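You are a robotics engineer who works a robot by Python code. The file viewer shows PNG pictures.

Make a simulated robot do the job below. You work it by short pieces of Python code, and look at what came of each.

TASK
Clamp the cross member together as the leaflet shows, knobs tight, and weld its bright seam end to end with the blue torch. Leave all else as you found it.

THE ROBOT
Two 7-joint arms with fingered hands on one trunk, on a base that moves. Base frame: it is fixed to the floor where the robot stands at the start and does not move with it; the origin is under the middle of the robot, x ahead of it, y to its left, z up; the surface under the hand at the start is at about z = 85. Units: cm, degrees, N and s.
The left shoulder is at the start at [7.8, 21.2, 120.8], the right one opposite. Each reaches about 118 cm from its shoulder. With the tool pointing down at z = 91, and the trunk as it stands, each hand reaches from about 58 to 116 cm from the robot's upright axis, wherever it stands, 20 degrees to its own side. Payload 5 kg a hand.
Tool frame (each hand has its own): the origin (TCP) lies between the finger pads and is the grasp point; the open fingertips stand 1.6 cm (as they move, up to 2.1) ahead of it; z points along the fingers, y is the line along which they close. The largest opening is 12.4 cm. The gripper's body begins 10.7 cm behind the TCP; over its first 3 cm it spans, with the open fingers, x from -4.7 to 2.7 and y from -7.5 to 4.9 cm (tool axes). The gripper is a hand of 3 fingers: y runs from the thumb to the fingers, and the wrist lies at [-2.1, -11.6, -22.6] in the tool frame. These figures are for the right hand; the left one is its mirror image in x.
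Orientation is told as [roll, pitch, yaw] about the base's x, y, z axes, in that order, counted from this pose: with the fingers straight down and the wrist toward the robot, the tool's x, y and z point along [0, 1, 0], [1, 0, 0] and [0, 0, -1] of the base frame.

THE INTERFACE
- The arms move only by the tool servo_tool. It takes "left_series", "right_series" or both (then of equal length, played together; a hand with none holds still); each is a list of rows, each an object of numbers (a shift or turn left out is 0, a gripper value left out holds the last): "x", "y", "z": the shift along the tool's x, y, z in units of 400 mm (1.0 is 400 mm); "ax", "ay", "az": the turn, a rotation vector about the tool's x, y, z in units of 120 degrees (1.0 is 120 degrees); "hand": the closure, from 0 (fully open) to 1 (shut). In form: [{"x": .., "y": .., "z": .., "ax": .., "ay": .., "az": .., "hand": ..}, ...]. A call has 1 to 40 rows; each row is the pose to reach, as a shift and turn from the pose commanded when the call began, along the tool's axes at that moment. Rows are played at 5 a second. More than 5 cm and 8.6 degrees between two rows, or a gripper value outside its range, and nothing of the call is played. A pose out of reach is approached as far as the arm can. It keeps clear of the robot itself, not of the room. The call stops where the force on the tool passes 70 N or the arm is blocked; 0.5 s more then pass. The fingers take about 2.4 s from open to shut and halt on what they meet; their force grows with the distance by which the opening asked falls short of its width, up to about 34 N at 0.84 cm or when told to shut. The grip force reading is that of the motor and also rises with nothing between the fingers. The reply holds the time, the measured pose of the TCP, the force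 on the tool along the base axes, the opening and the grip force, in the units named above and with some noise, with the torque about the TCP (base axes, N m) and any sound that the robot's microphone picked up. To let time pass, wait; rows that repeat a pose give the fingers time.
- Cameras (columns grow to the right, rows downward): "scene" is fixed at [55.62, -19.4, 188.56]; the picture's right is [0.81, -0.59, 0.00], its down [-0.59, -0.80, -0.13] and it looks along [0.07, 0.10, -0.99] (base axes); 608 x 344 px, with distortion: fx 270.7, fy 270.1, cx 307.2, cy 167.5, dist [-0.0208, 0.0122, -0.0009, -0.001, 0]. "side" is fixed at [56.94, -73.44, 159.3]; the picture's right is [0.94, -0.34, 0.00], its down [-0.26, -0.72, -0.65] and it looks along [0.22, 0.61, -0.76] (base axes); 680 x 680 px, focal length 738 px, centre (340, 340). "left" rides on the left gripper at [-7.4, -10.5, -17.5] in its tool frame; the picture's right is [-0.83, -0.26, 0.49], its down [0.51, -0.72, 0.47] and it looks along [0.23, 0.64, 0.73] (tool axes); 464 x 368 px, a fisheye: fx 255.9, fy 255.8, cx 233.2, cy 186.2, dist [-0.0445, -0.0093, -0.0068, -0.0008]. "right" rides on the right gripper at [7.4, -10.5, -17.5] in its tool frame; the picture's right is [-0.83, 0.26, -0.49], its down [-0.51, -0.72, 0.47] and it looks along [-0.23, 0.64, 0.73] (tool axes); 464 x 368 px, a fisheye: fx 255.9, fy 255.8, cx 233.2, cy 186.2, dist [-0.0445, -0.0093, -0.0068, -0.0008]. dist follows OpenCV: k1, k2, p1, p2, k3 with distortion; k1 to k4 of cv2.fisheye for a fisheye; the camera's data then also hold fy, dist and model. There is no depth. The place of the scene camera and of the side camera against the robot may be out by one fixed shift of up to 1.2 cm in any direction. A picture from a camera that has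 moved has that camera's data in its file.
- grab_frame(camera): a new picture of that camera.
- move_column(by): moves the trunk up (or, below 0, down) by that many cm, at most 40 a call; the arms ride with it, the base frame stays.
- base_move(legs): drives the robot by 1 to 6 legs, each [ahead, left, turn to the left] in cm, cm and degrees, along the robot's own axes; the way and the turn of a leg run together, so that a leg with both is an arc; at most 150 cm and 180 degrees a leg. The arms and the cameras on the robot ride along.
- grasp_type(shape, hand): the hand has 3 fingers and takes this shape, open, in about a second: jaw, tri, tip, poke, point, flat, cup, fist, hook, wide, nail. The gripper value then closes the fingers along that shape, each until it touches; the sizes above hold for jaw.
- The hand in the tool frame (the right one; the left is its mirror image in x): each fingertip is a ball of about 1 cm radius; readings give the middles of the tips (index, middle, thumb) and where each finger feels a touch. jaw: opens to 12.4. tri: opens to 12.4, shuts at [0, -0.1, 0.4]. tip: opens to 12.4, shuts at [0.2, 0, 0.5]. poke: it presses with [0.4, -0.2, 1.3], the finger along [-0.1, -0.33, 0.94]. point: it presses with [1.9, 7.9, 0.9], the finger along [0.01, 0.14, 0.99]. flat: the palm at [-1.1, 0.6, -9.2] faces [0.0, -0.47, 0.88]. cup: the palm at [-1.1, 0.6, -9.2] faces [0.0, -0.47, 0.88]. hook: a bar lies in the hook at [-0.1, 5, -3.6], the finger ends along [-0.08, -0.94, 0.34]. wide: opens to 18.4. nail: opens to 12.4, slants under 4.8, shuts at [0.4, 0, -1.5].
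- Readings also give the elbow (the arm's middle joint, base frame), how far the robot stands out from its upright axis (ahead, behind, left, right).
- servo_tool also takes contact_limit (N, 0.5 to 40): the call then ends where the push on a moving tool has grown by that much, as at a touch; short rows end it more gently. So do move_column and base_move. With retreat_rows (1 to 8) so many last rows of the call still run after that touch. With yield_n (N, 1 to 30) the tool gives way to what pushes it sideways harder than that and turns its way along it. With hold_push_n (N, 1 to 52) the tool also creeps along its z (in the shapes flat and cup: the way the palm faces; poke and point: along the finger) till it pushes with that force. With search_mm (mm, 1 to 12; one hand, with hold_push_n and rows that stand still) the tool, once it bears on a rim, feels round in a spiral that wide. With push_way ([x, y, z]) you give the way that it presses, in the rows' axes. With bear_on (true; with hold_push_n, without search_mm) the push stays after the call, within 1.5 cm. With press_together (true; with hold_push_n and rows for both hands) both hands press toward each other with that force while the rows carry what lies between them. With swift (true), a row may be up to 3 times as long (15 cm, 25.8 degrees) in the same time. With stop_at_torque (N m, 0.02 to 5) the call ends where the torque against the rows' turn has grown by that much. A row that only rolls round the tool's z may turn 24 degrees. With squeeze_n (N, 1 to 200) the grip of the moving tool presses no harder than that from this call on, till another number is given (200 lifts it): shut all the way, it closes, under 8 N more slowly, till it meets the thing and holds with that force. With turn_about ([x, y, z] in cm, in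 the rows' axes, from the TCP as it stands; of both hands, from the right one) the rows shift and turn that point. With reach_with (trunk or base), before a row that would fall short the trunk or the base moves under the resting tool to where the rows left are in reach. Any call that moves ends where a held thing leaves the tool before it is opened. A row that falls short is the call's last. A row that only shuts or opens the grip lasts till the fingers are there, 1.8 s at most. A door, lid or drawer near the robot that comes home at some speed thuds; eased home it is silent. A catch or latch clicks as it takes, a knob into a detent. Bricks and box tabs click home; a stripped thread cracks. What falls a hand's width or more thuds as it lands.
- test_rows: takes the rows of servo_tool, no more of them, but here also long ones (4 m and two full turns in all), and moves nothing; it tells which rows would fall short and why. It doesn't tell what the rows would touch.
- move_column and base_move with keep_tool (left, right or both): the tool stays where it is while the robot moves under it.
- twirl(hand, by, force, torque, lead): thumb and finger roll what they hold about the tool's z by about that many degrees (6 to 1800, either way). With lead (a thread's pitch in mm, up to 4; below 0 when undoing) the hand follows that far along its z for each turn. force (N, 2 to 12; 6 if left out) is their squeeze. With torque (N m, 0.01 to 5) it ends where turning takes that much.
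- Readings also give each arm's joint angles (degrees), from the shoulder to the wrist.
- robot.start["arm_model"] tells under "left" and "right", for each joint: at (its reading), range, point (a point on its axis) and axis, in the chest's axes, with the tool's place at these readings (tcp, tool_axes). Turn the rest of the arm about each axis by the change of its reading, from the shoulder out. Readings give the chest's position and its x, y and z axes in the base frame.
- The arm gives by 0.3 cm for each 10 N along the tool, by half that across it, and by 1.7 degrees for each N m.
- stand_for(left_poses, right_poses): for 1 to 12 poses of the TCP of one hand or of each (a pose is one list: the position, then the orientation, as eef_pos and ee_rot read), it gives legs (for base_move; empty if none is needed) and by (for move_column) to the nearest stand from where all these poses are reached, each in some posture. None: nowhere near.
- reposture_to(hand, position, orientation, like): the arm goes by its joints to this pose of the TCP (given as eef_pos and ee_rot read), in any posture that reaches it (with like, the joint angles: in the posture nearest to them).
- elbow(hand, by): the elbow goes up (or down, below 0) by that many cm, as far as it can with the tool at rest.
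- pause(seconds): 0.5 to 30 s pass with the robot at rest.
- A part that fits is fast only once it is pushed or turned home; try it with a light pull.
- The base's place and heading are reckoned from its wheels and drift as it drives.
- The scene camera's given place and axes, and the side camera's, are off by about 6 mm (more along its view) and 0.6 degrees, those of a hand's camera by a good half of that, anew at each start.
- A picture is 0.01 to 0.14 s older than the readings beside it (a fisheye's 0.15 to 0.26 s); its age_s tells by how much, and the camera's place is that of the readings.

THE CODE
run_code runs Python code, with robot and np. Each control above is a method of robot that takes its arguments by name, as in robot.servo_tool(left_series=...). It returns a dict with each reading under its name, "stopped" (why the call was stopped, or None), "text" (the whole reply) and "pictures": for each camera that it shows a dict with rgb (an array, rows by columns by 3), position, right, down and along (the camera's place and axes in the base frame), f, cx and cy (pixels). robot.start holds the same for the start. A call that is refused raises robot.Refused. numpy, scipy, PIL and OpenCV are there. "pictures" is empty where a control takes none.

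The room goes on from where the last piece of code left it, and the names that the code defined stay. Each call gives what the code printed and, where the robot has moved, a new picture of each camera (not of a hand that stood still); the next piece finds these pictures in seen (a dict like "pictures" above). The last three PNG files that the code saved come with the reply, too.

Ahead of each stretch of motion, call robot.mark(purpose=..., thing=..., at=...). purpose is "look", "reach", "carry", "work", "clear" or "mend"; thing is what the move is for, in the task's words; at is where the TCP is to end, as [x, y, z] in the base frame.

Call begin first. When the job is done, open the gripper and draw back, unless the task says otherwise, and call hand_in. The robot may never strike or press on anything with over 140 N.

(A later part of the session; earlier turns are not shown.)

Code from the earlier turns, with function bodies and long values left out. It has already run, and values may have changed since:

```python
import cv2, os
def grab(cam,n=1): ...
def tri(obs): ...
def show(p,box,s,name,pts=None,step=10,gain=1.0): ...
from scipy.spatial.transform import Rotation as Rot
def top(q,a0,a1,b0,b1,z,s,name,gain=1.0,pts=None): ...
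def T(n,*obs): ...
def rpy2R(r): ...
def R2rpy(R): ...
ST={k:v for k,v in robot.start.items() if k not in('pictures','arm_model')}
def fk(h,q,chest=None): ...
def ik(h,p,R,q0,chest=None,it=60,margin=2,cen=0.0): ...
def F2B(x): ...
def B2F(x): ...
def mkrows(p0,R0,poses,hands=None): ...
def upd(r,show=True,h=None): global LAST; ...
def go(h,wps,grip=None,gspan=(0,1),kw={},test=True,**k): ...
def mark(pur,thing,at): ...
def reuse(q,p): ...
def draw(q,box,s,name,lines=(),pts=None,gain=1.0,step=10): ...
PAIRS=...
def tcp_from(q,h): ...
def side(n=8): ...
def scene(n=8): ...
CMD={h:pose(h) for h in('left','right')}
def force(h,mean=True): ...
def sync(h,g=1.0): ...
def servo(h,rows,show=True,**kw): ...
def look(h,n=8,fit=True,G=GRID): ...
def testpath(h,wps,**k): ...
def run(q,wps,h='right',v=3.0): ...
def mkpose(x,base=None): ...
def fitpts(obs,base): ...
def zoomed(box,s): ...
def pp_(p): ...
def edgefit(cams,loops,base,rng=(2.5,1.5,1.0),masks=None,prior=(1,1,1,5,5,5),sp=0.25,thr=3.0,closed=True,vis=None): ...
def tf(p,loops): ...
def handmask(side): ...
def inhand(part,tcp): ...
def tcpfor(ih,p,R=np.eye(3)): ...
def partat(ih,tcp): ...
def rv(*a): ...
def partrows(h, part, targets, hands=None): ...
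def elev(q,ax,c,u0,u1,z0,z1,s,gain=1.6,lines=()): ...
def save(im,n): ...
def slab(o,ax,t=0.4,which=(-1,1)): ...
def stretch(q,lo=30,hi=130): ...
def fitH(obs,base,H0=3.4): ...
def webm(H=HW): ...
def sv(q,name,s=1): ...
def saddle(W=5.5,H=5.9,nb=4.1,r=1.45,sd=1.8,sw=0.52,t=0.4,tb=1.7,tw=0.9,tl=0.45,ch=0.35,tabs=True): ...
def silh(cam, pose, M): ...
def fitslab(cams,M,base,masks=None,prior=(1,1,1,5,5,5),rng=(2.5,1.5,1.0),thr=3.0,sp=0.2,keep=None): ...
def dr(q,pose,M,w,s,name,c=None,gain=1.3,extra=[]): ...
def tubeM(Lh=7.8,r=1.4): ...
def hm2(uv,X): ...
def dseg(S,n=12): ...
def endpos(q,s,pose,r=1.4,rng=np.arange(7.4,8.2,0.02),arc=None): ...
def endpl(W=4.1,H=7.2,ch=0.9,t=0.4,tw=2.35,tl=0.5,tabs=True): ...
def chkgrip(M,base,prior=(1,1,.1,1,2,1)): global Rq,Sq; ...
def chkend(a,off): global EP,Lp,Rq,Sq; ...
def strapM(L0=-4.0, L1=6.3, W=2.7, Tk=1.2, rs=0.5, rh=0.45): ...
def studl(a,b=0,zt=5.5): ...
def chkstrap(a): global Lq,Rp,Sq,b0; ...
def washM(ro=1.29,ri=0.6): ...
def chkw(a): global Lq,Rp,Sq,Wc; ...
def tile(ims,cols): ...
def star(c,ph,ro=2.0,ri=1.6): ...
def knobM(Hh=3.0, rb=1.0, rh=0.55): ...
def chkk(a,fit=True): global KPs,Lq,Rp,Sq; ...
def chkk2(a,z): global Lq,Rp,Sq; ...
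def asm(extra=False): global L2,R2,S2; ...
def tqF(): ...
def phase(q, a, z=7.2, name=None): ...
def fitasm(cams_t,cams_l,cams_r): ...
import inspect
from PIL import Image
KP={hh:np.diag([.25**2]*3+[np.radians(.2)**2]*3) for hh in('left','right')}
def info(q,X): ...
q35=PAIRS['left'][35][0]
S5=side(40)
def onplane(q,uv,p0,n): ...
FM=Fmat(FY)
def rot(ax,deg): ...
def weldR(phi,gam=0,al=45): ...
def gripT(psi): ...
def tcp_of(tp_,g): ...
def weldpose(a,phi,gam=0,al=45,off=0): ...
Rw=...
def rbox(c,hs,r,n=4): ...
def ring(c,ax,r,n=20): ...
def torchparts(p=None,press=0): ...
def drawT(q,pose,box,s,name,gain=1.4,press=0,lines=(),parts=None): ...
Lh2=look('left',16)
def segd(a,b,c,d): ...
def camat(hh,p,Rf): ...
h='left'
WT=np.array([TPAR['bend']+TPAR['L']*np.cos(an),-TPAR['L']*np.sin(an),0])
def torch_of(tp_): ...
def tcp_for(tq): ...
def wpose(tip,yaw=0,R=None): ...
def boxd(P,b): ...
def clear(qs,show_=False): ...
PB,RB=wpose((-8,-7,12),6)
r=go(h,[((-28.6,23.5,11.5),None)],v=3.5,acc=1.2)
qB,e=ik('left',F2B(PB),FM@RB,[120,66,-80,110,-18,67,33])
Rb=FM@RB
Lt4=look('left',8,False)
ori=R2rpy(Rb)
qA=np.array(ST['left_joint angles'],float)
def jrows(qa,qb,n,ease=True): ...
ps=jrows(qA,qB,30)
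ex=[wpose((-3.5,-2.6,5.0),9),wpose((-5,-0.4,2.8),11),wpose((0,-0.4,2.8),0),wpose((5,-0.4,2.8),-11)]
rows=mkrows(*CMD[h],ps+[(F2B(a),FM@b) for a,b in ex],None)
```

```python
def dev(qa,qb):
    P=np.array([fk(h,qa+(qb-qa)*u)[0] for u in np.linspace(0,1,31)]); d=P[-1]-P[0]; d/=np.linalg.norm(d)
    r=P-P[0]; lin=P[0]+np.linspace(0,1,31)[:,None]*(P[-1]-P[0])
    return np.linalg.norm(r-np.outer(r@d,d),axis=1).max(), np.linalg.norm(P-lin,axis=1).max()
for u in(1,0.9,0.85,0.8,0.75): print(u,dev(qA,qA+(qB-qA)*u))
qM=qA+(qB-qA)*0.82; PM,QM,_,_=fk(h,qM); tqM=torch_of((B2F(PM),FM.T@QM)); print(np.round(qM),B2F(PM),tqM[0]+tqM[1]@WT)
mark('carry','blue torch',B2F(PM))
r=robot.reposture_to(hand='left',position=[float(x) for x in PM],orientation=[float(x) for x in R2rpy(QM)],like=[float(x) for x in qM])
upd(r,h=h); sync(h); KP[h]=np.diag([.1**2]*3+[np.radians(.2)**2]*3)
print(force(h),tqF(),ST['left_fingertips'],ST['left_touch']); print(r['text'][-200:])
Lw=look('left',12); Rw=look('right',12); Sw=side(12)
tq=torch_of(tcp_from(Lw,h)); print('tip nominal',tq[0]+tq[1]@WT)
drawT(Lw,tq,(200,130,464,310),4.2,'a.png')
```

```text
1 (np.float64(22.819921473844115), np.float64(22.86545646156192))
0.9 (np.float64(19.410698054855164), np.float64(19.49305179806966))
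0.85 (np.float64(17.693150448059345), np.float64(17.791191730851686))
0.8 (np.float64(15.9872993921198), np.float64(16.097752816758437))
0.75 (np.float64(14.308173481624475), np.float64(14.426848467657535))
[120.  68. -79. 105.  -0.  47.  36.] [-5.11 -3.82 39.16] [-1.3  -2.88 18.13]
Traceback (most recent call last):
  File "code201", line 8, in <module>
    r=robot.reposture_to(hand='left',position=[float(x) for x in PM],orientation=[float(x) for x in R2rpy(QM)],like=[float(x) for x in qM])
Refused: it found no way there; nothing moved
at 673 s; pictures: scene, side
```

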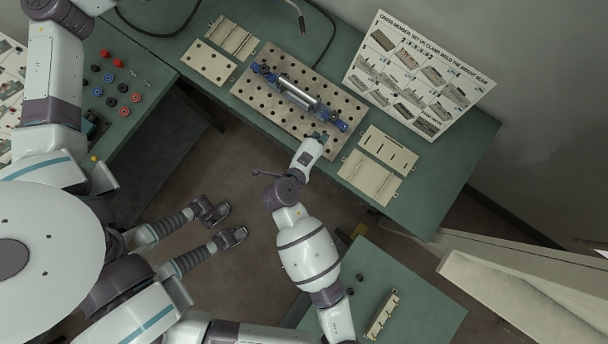

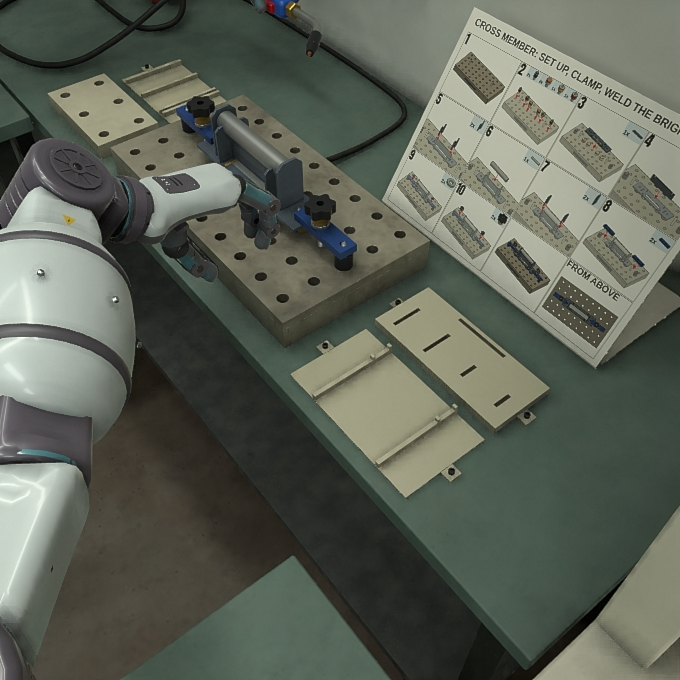

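```python
import time
def trial(qa,qb,n=28,via=None):
    ps=jrows(qa,qb,n)
    if via is not None:
        out=[]
        for i,(P,Q) in enumerate(ps):
            w=np.sin(np.pi*(i+1)/len(ps))**2; out.append((P,Rot.from_rotvec(w*np.radians(via)).as_matrix()@Q))
        ps=out
    rows=mkrows(*CMD[h],ps+[(F2B(a),FM@b) for a,b in ex],None)
    return robot.test_rows(left_series=rows)['text'].split('\n')[0][:150],ps
PM,QM,pts,axs=fk(h,qA+(qB-qA)*0.43); print(axs[5],axs[4])
side_ax=np.cross(axs[5],axs[4])
t0=time.time()
for d in(-12,-8,-5,-3,-1.5,0,1.5,3,5,8,12):
    print(d,trial(qA,qB,28,side_ax*d)[0])
print(time.time()-t0)
```

```text
[-0.18 -0.6  -0.78] [-0.88  0.46 -0.14]
-12 left hand would fall short: row 32 (row 32: joint 5, 7 at its end (1 is at the shoulder); short by 0.3 cm and 26.0 degrees; another posture of the arm
-8 left hand would fall short: row 32 (row 32: joint 5, 7 at its end (1 is at the shoulder); short by 0.3 cm and 26.0 degrees; another posture of the arm
-5 left hand would fall short: row 32 (row 32: joint 5, 7 at its end (1 is at the shoulder); short by 0.3 cm and 26.0 degrees; another posture of the arm
-3 left hand would fall short: row 32 (row 32: joint 5, 7 at its end (1 is at the shoulder); short by 0.3 cm and 26.0 degrees; another posture of the arm
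-1.5 left hand would fall short: row 32 (row 32: joint 5, 7 at its end (1 is at the shoulder); short by 0.3 cm and 26.0 degrees; another posture of the arm
0 left hand would fall short: row 32 (row 32: joint 5, 7 at its end (1 is at the shoulder); short by 0.3 cm and 26.0 degrees; another posture of the arm
1.5 left hand would fall short: row 32 (row 32: joint 5, 7 at its end (1 is at the shoulder); short by 0.3 cm and 26.0 degrees; another posture of the arm
3 left hand would fall short: row 32 (row 32: joint 5, 7 at its end (1 is at the shoulder); short by 0.3 cm and 26.0 degrees; another posture of the arm
5 left hand would fall short: row 32 (row 32: joint 5, 7 at its end (1 is at the shoulder); short by 0.3 cm and 26.0 degrees; another posture of the arm
8 left hand would fall short: row 32 (row 32: joint 5, 7 at its end (1 is at the shoulder); short by 0.3 cm and 26.0 degrees; another posture of the arm
12 left hand would fall short: row 32 (row 32: joint 5, 7 at its end (1 is at the shoulder); short by 0.3 cm and 26.0 degrees; another posture of the arm
11.483049392700195
at 673 s; pictures: scene, side
```

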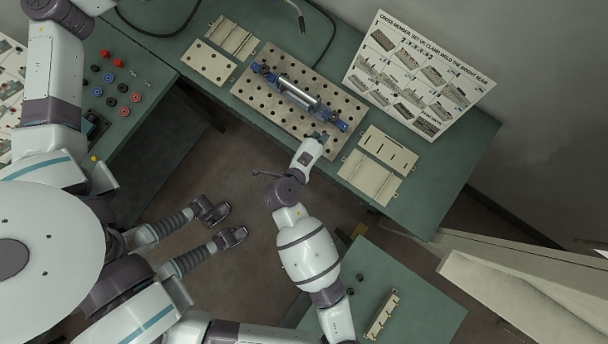

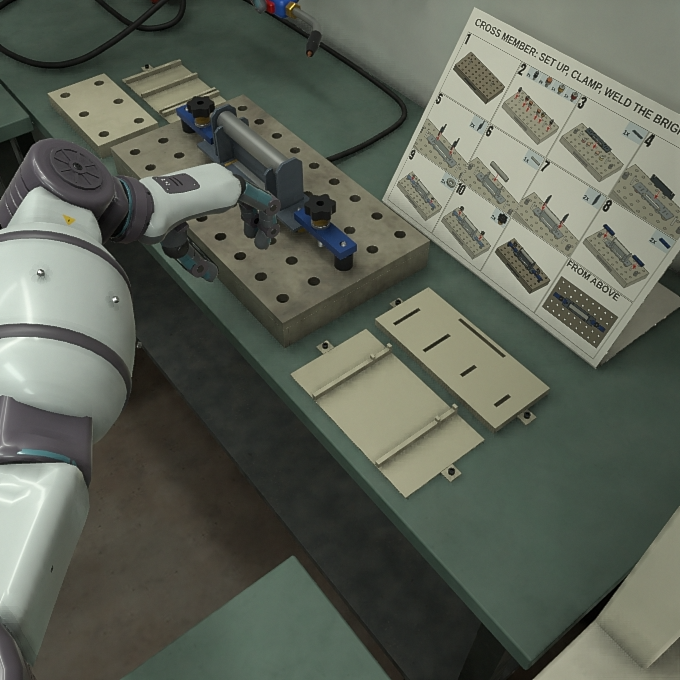

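```python
def mkrows(p0,R0,poses,hands=None):
    rows=[]; prev=np.zeros(3)
    for i,(p,R) in enumerate(poses):
        d=R0.T@(np.asarray(p)-p0)/40; a=np.degrees(Rot.from_matrix(R0.T@R).as_rotvec()); n=np.linalg.norm(a)
        if n>90:
            b=a*(1-360/n)
            if np.linalg.norm(b-prev)<np.linalg.norm(a-prev): a=b
        prev=a; a=a/120
        r=dict(x=d[0],y=d[1],z=d[2],ax=a[0],ay=a[1],az=a[2])
        if hands is not None and hands[i] is not None: r['hand']=float(np.clip(hands[i],0,1))
        rows.append({k:float(v) for k,v in r.items()})
    return rows
print(trial(qA,qB,28)[0])
ex0=list(ex)
ex=ex0+[wpose((0,-0.4,2.8),0,weldR(ph)) for ph in(75,60,45)]
for d in(-8,-3,0,3,8): print(d,trial(qA,qB,28,side_ax*d)[0])
```

```text
every row is in reach
-8 every row is in reach
-3 every row is in reach
0 every row is in reach
3 every row is in reach
8 every row is in reach
at 673 s; pictures: scene, side
```

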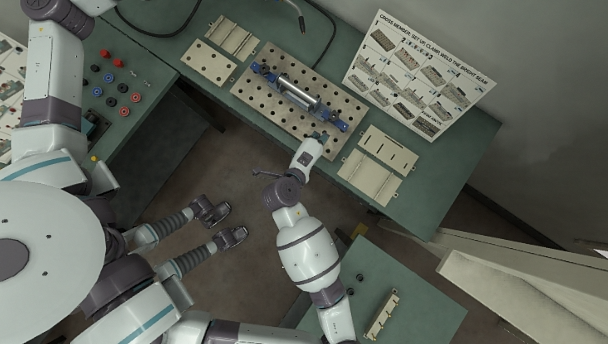

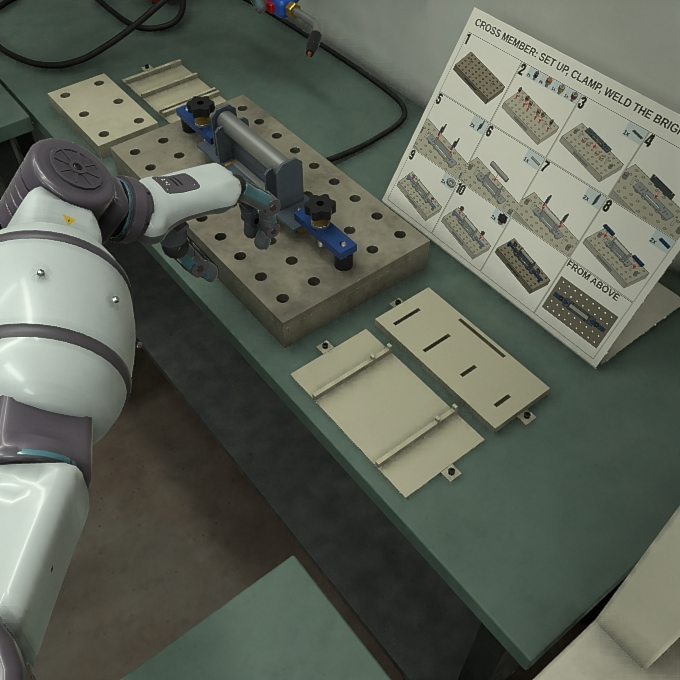

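```python
Cn=scene(8)
C00=reuse(Cn,robot.start['pictures']['scene']) if 'reuse' in globals() else None
ims=[top(q,-90,-35,-18,40,-4.4,9,None,gain=1.7) for q in (C00,S5,q35,PAIRS['left'][39][0],Lh2,PAIRS['left'][6][0])]
Image.fromarray(np.vstack([np.hstack(ims[:3]),np.hstack(ims[3:])])).save('a.png')
```

```text
at 673 s; pictures: a.png
```

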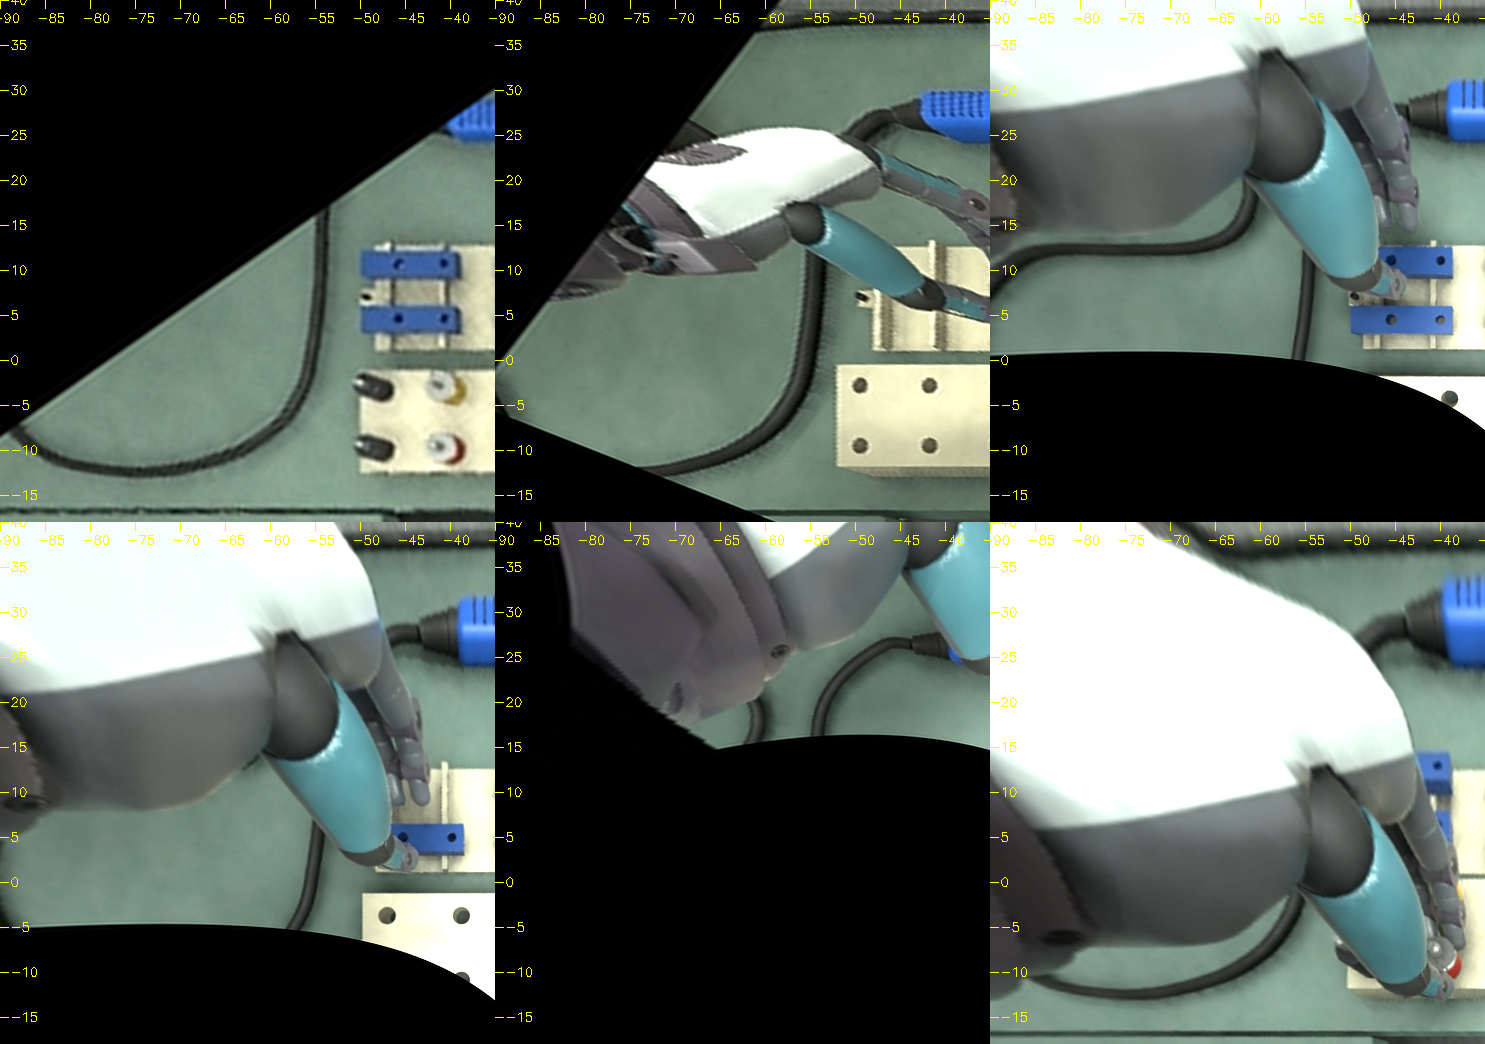

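```python
PB,RB=wpose((-6.5,-7.5,12),7); qB,e=ik('left',F2B(PB),FM@RB,qB)
ps=jrows(qA,qB,30); N=len(ps)
U=np.cumsum([np.linalg.norm(b[0]-a[0]) for a,b in zip([CMD[h]]+ps,ps)]); U/=U[-1]
bump=lambda u:np.sin(np.pi*min(u/0.6,1))
ps=[(P+FM@np.array([0,-3.5,-2.0])*bump(u),Q) for (P,Q),u in zip(ps,U)]
rows=mkrows(*CMD[h],ps,None)
t=robot.test_rows(left_series=mkrows(*CMD[h],ps+[(F2B(a),FM@b) for a,b in ex],None))['text']; print(t[:150])
assert 'every row is in reach' in t
mark('carry','blue torch',PB)
r=servo(h,rows)
print(force(h),tqF(),ST['left_fingertips'],ST['left_touch']); print(r['text'][-200:])
Lw=look('left',12); Rw=look('right',12); Sw=side(12)
tq=torch_of(tcp_from(Lw,h)); print('tip nominal',tq[0]+tq[1]@WT)
drawT(Lw,tq,(200,130,464,310),4.2,'a.png'); drawT(Rw,tq,(60,0,260,160),5,'b.png'); drawT(Sw,tq,(90,0,340,220),4.5,'c.png')
```

```text
every row is in reach
left fingertips at the last pose, as now bent (base frame): [[66.0, 5.4, 110.8], [65.7, 3.3, 112.4], [71.6, 3.2, 110.8]]
  | left_touch: [[-1.26, 2.17, 0.47], [1.23, 2.32, 0.41], [0.05, -2.31, 0.34]] | left joints allow a turn about the tool's z of: [160.0, -100.0]
left t=680.0 F[ -6.23 -14.77  32.28] rpy[  68.2   -0.8 -173.4] force(F)[-0.79  0.47 -4.9 ] tq[-0.1  -0.07  0.02] w=3.61 g=34.4 q=[129, 69, -87, 112, -16, 66, 33] elbF[-64. -29.  35.]
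[ 0.2  0.9 -4.9] [-0.1  -0.07  0.02] [[-1.3, 2.84, 0.5], [1.2, 3.01, 0.47], [0.25, -3.02, 0.34]] [[-1.26, 2.17, 0.47], [1.23, 2.32, 0.41], [0.05, -2.31, 0.34]]
3, 16.1]
robot x, y, heading: [0.26, -0.07, -0.3]
stands out: [74.5, 26.9, 72.7, 64.8]
chest position: [6.15, -0.01, 121.9]
chest axes: [[0.8715, 0.0, -0.4903], [0.0, 1.0, 0.0], [0.4903, 0.0, 0.8715]]
n 7 rms 0.05 x [ 0.14  0.06 -0.09 -0.12 -0.04 -0.19]
vision TCP [ -6.13 -14.78  32.22] minus reading [ 0.11 -0.   -0.06] rot [-0.12 -0.04 -0.19]
n 16 rms 0.05 x [-0.    0.17 -0.03 -0.1  -0.17  0.06]
vision TCP [ 15.91 -14.04   7.53] minus reading [ 0.02  0.16 -0.04] rot [-0.1  -0.17  0.06]
tip nominal [-6.47 -7.56 12.09]
at 680 s; pictures: scene, left, side, a.png, b.png, c.png
```

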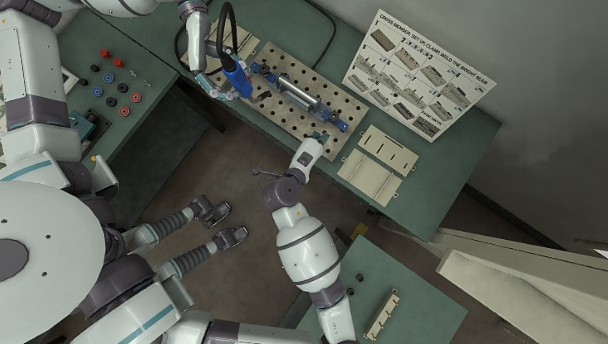

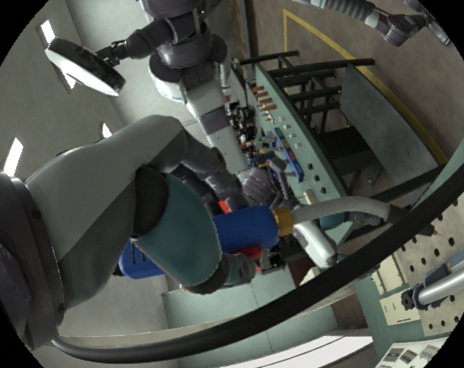

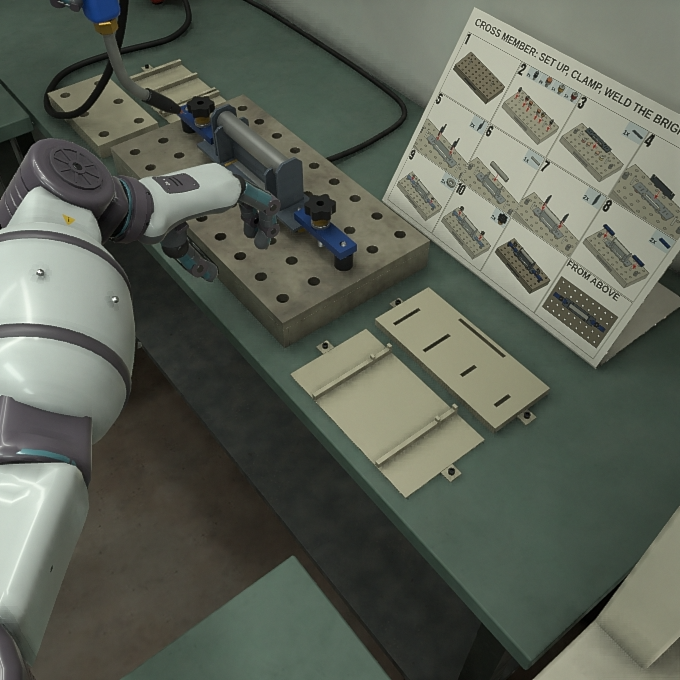

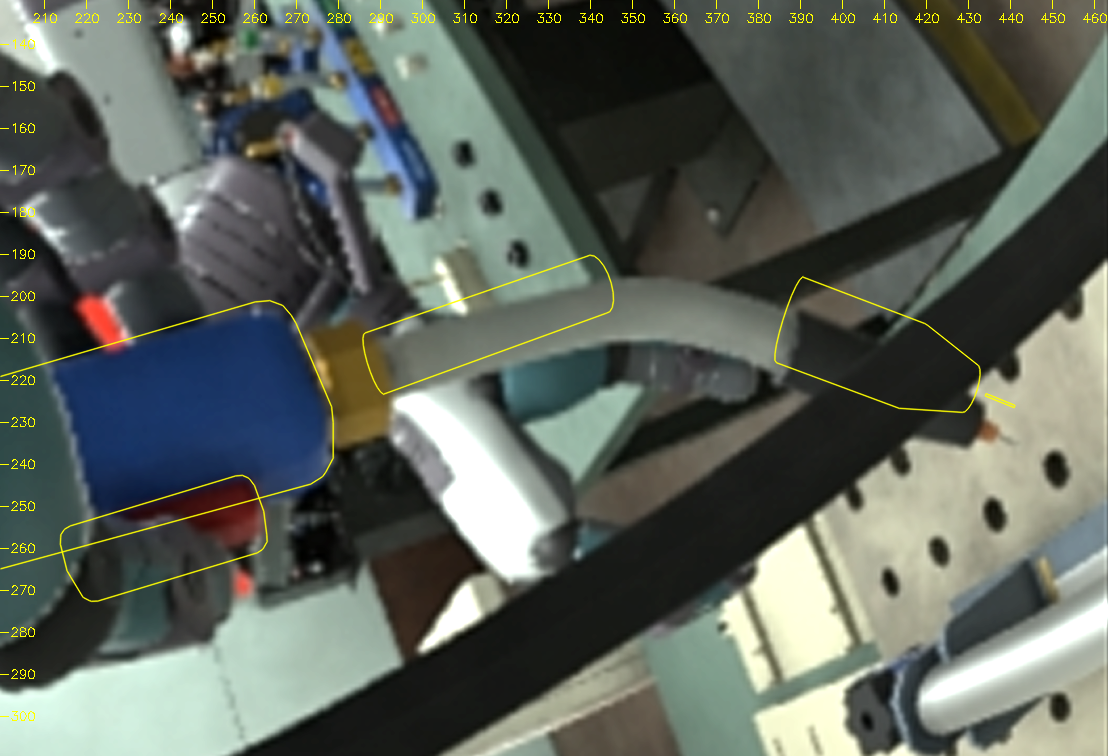

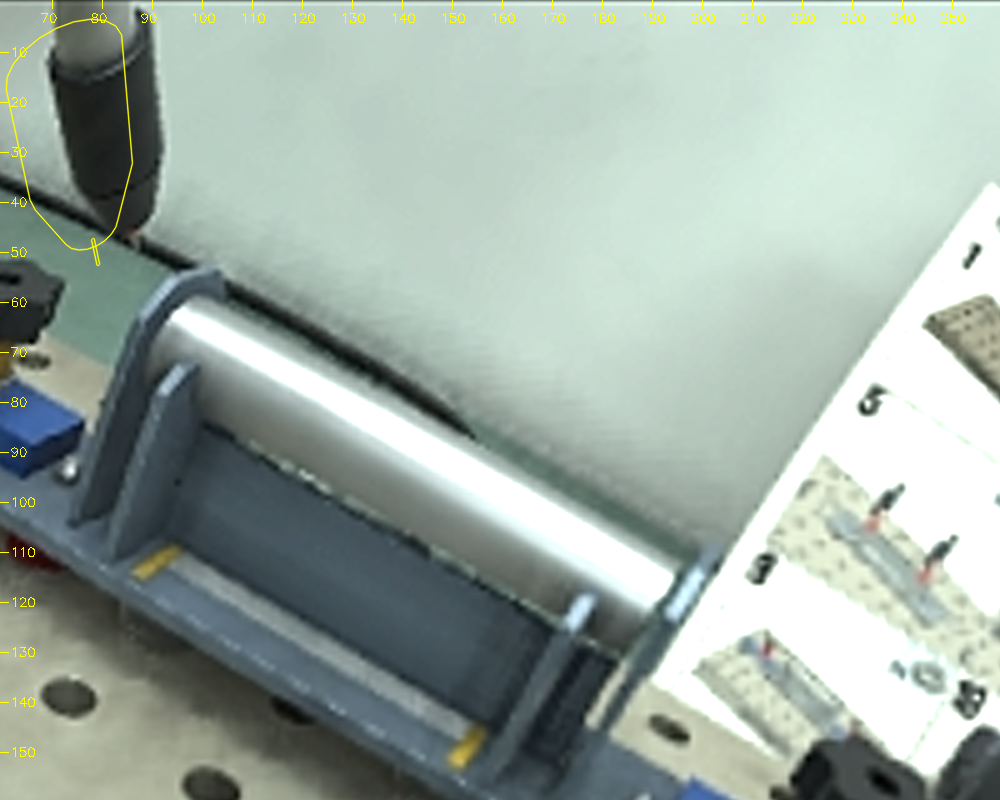

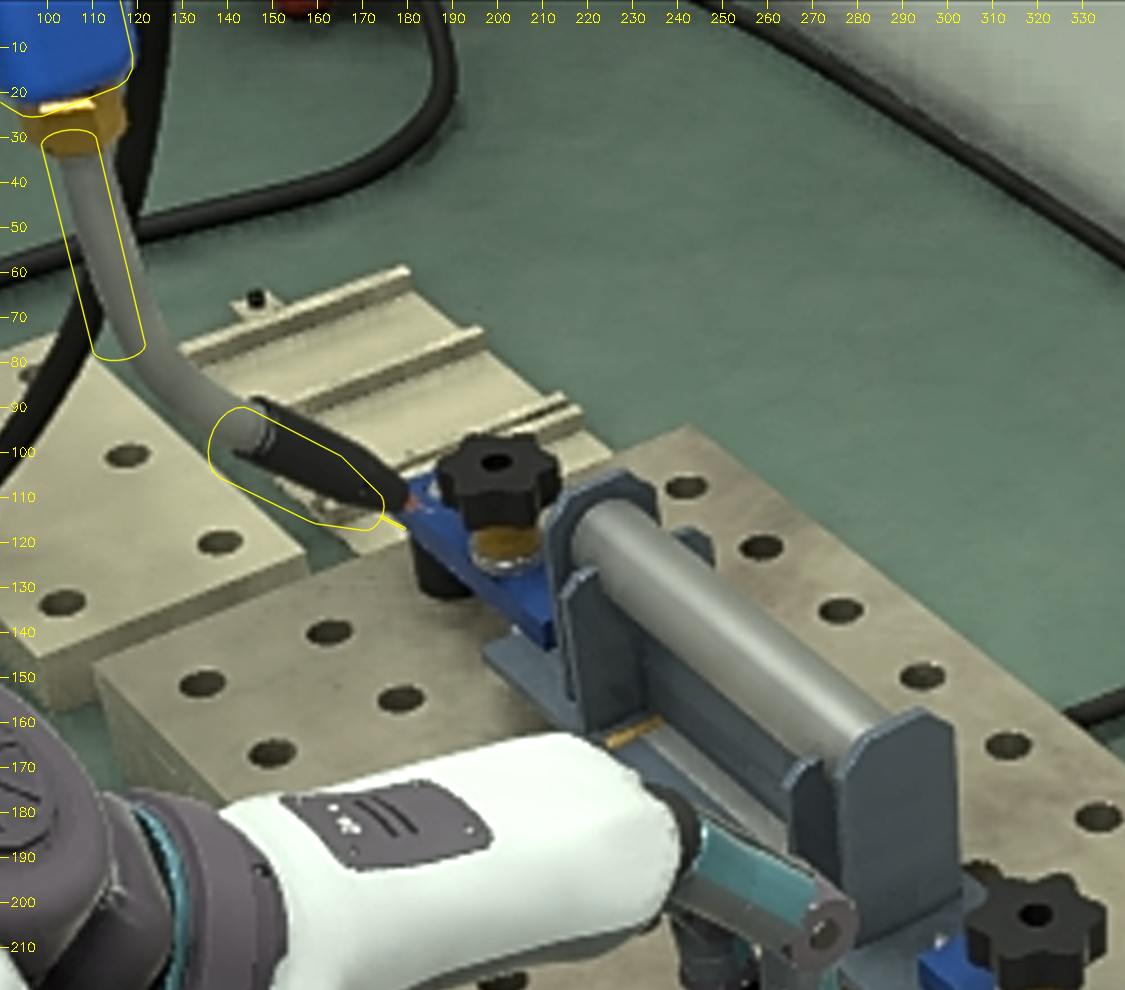

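```python
Cw=scene(12)
draw(Cw,(160,0,300,120),8,'a.png',gain=1.5)
ims=[show(Lw,(415,215,455,250),12,'x.png',gain=2.2),show(Sw,(160,92,200,127),12,'x.png',gain=2.2),show(Rw,(66,25,106,60),12,'x.png',gain=2)]
Image.fromarray(np.hstack(ims)).save('x.png')
draw(Sw,(30,0,230,160),5,'b.png',gain=1.5)
```

```text
at 680 s; pictures: a.png, x.png, b.png
```

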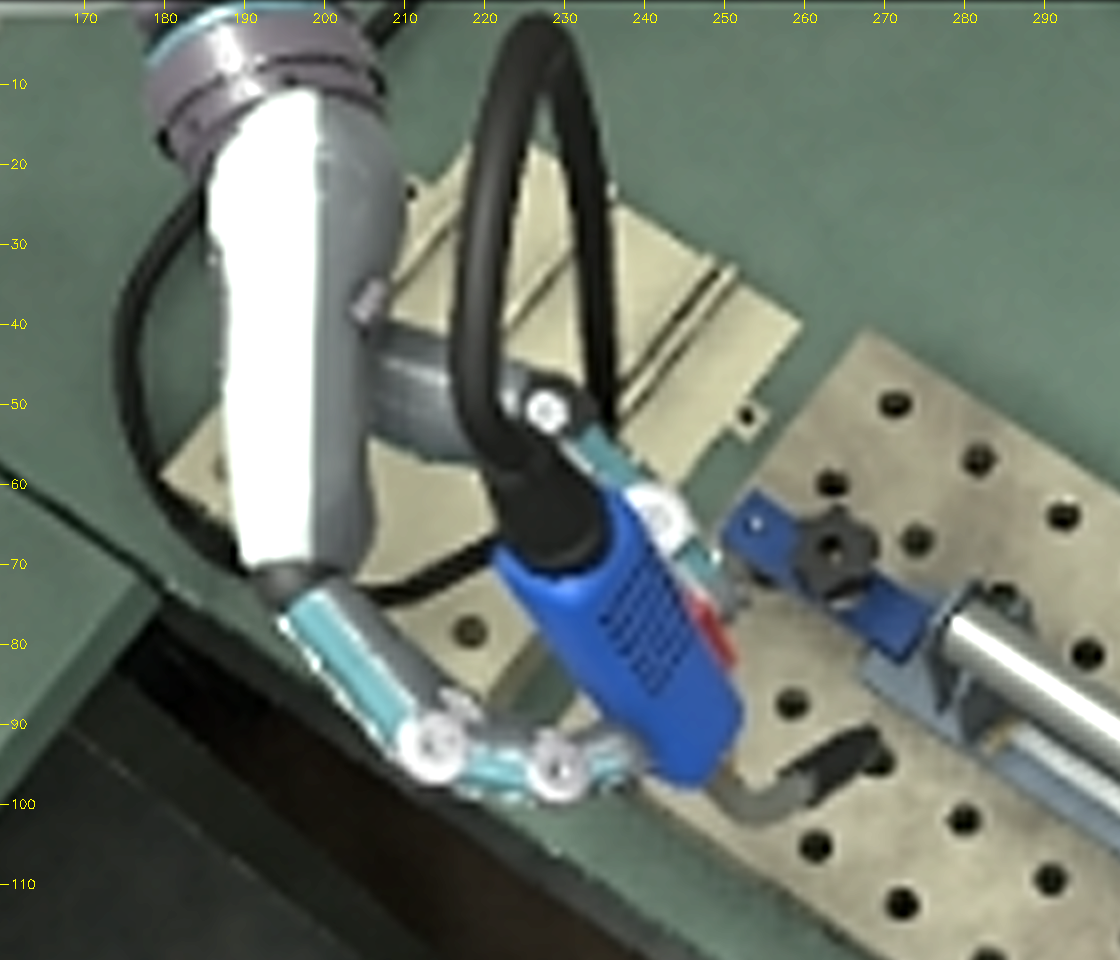

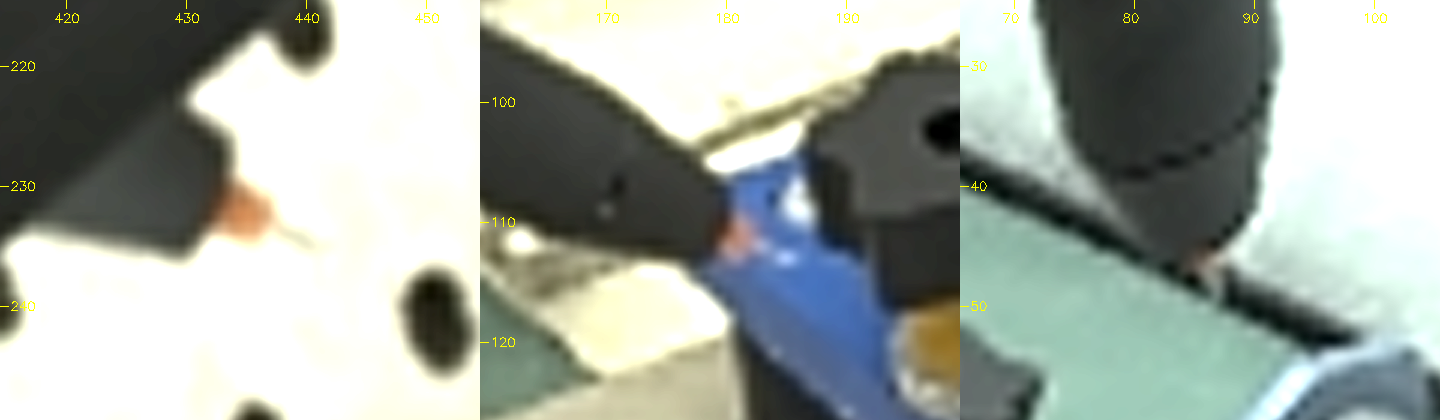

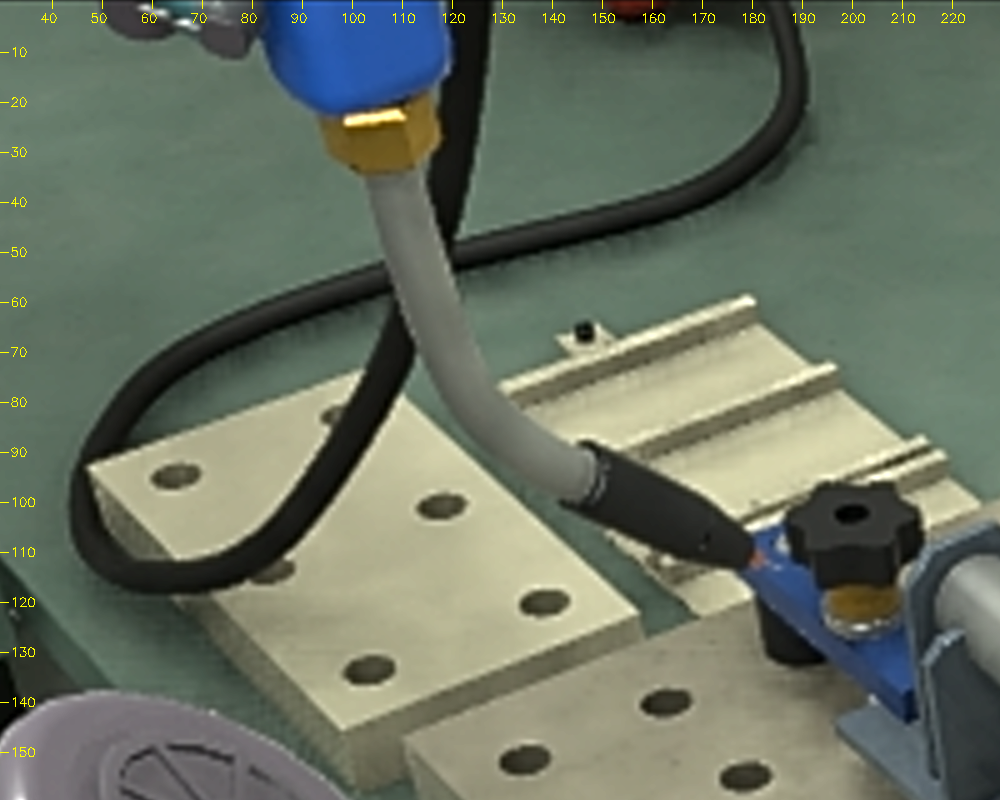

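```python
cu=T('copper',(Lw,(434.6,232.2)),(Sw,(180.7,111.4)),(Rw,(86.2,45.5)))
wi=T('wire',(Lw,(440.6,235)),(Sw,(185.6,113.2)),(Rw,(87,49.5)))
cab_s=np.array([(123,0),(120,30),(117,50),(110,70),(100,87),(88,104),(75,113),(60,115),(49,108),(47,95)],float)
cab_c=np.array([(228,8),(232,20),(234,35),(235,52),(230,62),(221,68),(212,73),(205,74),(192,71),(183,65),(176,52)],float)
cab_l=np.array([(60,347),(130,350),(200,338),(280,313),(340,275),(400,232),(464,180)],float)
def dense(c,n=200):
    s=np.r_[0,np.cumsum(np.linalg.norm(np.diff(c,axis=0),axis=1))]; t=np.linspace(0,s[-1],n); return np.c_[np.interp(t,s,c[:,0]),np.interp(t,s,c[:,1])]
for uv in cab_s:
    best=min((tri([(Sw,uv),(Cw,v)]) for v in dense(cab_c,120)),key=lambda x:np.abs(np.array(x[1])).sum())
    print(uv,np.round(best[0],1),np.round(np.abs(np.array(best[1])).sum(),1))
```

```text
copper [-6.04 -7.42 13.05] [array([-0.1,  0.5]), array([0. , 0.4]), array([-0.3, -0.3])]
wire [-6.14 -6.75 12.45] [array([0. , 0.5]), array([-0.2,  0.4]), array([-0.1, -0.3])]
[123.   0.] [-16.9  -7.7  24.2] 0.5
[120.  30.] [-19.4  -8.   19.3] 0.9
[117.  50.] [-21.8  -8.2  15.4] 0.7
[110.  70.] [-24.8  -9.   11.3] 0.7
[100.  87.] [-27.8 -10.1   7.5] 0.6
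[ 88. 104.] [-31.5 -11.5   3.3] 0.6
[ 75. 113.] [-35.5 -12.7   0.1] 0.6
[ 60. 115.] [-41.1 -13.7  -2.7] 0.3
[ 49. 108.] [-46.7 -13.7  -4.2] 0.0
[47. 95.] [-47.9 -13.   -2.4] 0.0
at 680 s; pictures: none, as the robot has not moved
```

```python
def copper(q,uv0,w=7):
    u,v=np.round(uv0).astype(int); P=q['rgb'][v-w:v+w+1,u-w:u+w+1].astype(float)
    m=np.clip((P[...,0]-P[...,1]-0.6*np.abs(P[...,1]-P[...,2])*0-8),0,None); m=np.clip(m-0.35*m.max(),0,None)
    yy,xx=np.mgrid[v-w:v+w+1,u-w:u+w+1]; return np.array([(m*xx).sum(),(m*yy).sum()])/m.sum()
print(copper(Lw,(434.6,232.2)),copper(Sw,(180.7,111.4)))
for k in range(2):
    r=upd(robot.pause(seconds=3.0),h=h)
    L_=look('left',12,False); S_=side(12)
    print(force(h),tqF(),copper(L_,(434.6,232.2)),copper(S_,(180.7,111.4)))
```

```text
[434.93 232.49] [180.75 111.35]
  | left_mean force: [-0.05, 0.16, -4.71] | left_touch: [[-1.14, 2.32, 0.53], [1.21, 2.27, 0.37], [-0.01, -2.31, 0.36]] | right_mean force: [-0.05, 0.06, -0.01]
left t=683.2 F[ -6.24 -14.77  32.3 ] rpy[  68.2   -0.9 -173.3] force(F)[-0.17  0.   -4.71] tq[-0.05 -0.    0.04] w=3.61 g=33.7 q=[129, 69, -87, 112, -16, 66, 33] elbF[-64. -29.  35.]
code208:4: RuntimeWarning: invalid value encountered in divide
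  yy,xx=np.mgrid[v-w:v+w+1,u-w:u+w+1]; return np.array([(m*xx).sum(),(m*yy).sum()])/m.sum()
[-0.05  0.16 -4.71] [-0.05 -0.    0.04] [nan nan] [175.81 116.81]
  | left_mean force: [-0.07, 0.06, -4.81] | left_touch: [[-1.42, 2.27, 0.51], [1.31, 2.28, 0.39], [-0.07, -2.31, 0.31]] | right_mean force: [0.14, 0.0, 0.06]
left t=686.2 F[ -6.24 -14.77  32.3 ] rpy[  68.2   -0.9 -173.3] force(F)[-0.08 -0.05 -4.81] tq[-0.08  0.01  0.  ] w=3.54 g=34.4 q=[129, 69, -87, 112, -16, 66, 33] elbF[-64. -29.  35.]
[-0.07  0.06 -4.81] [-0.08  0.01  0.  ] [nan nan] [175.41 114.76]
at 686 s; pictures: scene, side
```

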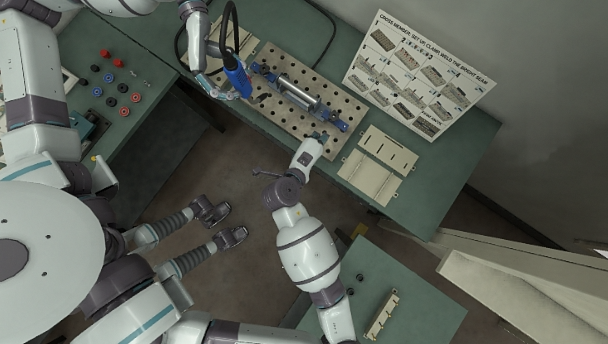

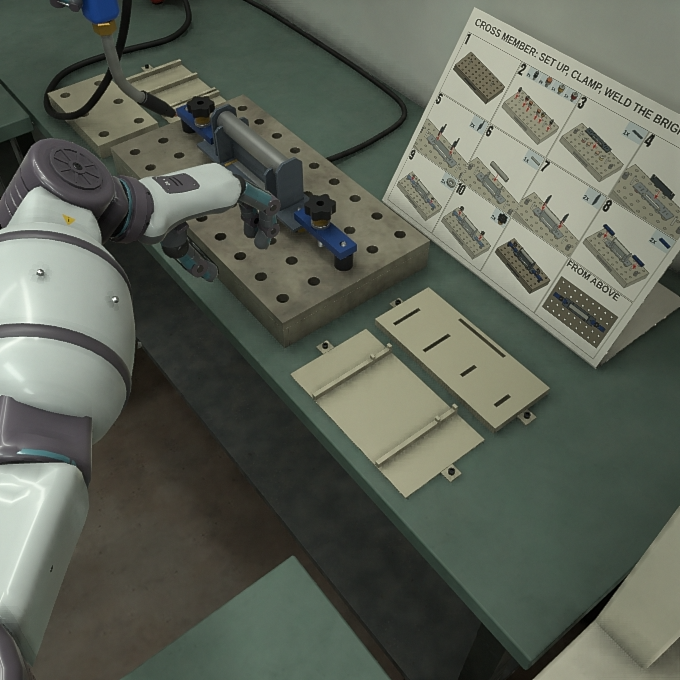

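```python
L3=look('left',16); S3_=side(16); R3=look('right',16)
ims=[show(L3,(415,205,455,245),12,'x.png',gain=1.8),show(S3_,(155,95,195,135),12,'x.png',gain=1.8),show(R3,(60,25,100,65),12,'x.png',gain=1.8)]
Image.fromarray(np.hstack(ims)).save('x.png')
tq=torch_of(tcp_from(L3,h))
drawT(L3,tq,(200,130,464,310),4.2,'a.png')
print(L3.get('age_s'),S3_.get('age_s'),Lw.get('age_s'),Sw.get('age_s'))
```

```text
n 7 rms 0.06 x [ 0.17  0.05 -0.08 -0.06 -0.03 -0.22]
vision TCP [ -6.11 -14.8   32.24] minus reading [ 0.14 -0.03 -0.06] rot [-0.06 -0.03 -0.22]
n 16 rms 0.06 x [-0.01  0.15 -0.03 -0.07 -0.18  0.06]
vision TCP [ 15.9  -14.07   7.55] minus reading [ 0.02  0.14 -0.03] rot [-0.07 -0.18  0.06]
0.2 0.078 0.195 0.078
at 686 s; pictures: x.png, a.png
```

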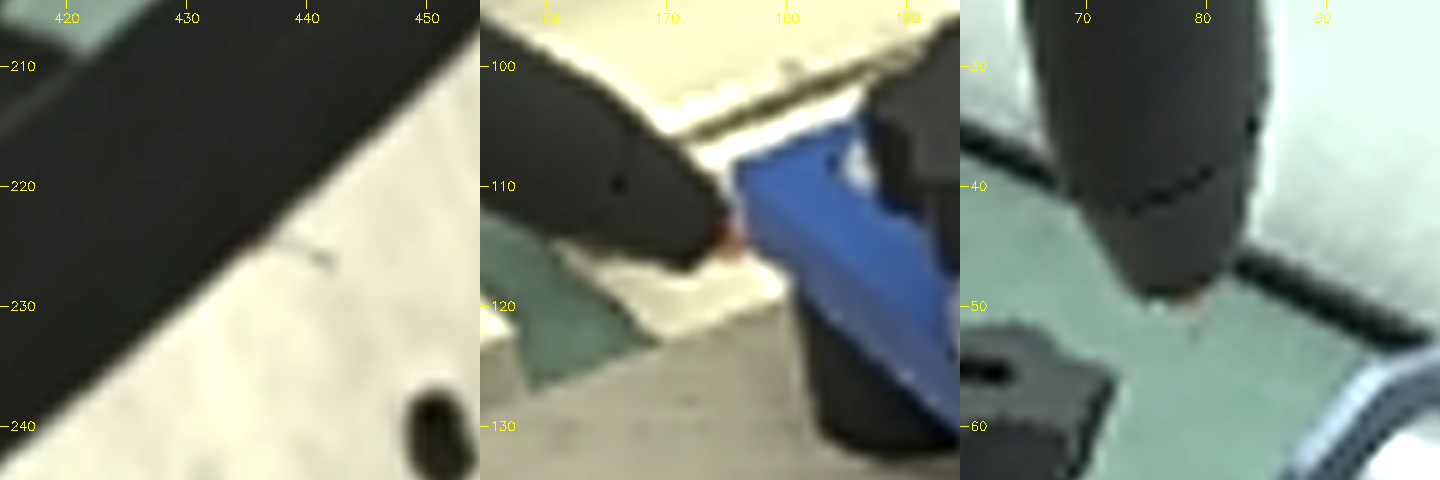

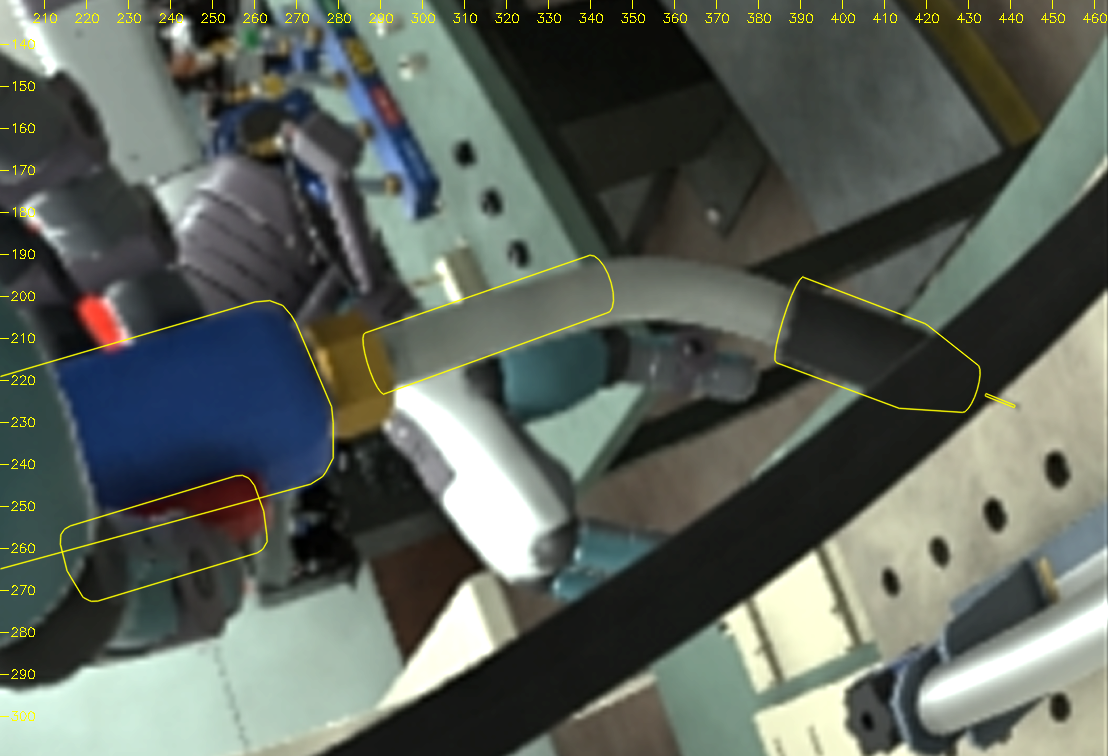

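```python
def blobc(q,box,thr=70):
    x0,y0,x1,y1=box; P=q['rgb'][y0:y1,x0:x1].astype(float).mean(2); m=np.clip((thr-P)/25,0,1)
    yy,xx=np.mgrid[y0:y1,x0:x1]; return np.round(np.array([(m*xx).sum(),(m*yy).sum()])/m.sum(),2)
def track(q,ref,box,mask=None):
    x0,y0,x1,y1=box; A=cv2.GaussianBlur(np.minimum(ref['rgb'].astype(np.float32).mean(2),110),(0,0),0.8); B=cv2.GaussianBlur(np.minimum(q['rgb'].astype(np.float32).mean(2),110),(0,0),0.8)
    res=cv2.matchTemplate(B[max(y0-8,0):y1+8,x0-8:x1+8],A[y0:y1,x0:x1],cv2.TM_SQDIFF); j,i=np.unravel_index(res.argmin(),res.shape)
    f=lambda a,b,c:0.5*(a-c)/(a-2*b+c)
    try: return np.round([i-8+f(*res[j,i-1:i+2]),j-min(8,y0)+f(*res[j-1:j+2,i])],2)
    except: return np.array([i-8,j-8])
def ntip(q,uv):
    return np.round(copper(q,uv,5),2)
TS=[]
for k in range(6):
    r=upd(robot.pause(seconds=1.0),show=False)
    L_=look('left',4,False); S_=side(6); R_=grab('right',4); TS.append((L_,S_,R_))
    print(ST['clock'],np.round(tqF(),2),'side',track(S_,S3_,(135,86,174,116)),ntip(S_,(175.4,114.7)),'right',track(R_,R3,(60,8,90,34)),'left',track(L_,L3,(360,190,392,218)),ST['left_fingertips'])
```

```text
687.2 [-0.11 -0.03  0.02] side [-0.01 -0.  ] [175.48 114.85] right [0.   0.04] left [ 0.06 -0.  ] [[-1.35, 2.9, 0.48], [1.37, 2.91, 0.49], [-0.11, -3.03, 0.31]]
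688.2 [-0.06 -0.01  0.  ] side [-0.   -0.01] [175.41 114.75] right [ 0.   -0.11] left [0.07 0.  ] [[-1.35, 2.9, 0.48], [1.37, 2.91, 0.49], [-0.11, -3.03, 0.31]]
689.2 [-0.06 -0.02  0.  ] side [-0.   -0.01] [175.42 114.89] right [ 0.01 -0.08] left [0.13 0.01] [[-1.35, 2.9, 0.48], [1.37, 2.91, 0.49], [-0.11, -3.03, 0.31]]
690.2 [-0.07 -0.02  0.06] side [ 0.   -0.02] [175.44 114.77] right [-0.    0.03] left [ 0.11 -0.01] [[-1.35, 2.9, 0.48], [1.37, 2.91, 0.49], [-0.11, -3.03, 0.31]]
691.2 [-0.06 -0.06 -0.01] side [ 0.   -0.02] [175.45 114.9 ] right [-0.   -0.01] left [ 0.02 -0.01] [[-1.35, 2.9, 0.48], [1.37, 2.91, 0.49], [-0.11, -3.03, 0.31]]
692.2 [-0.06 -0.04  0.03] side [-0.   -0.01] [175.44 114.59] right [ 0.01 -0.  ] left [-0.07 -0.01] [[-1.35, 2.9, 0.48], [1.37, 2.91, 0.49], [-0.11, -3.03, 0.31]]
at 692 s; pictures: scene, side
```

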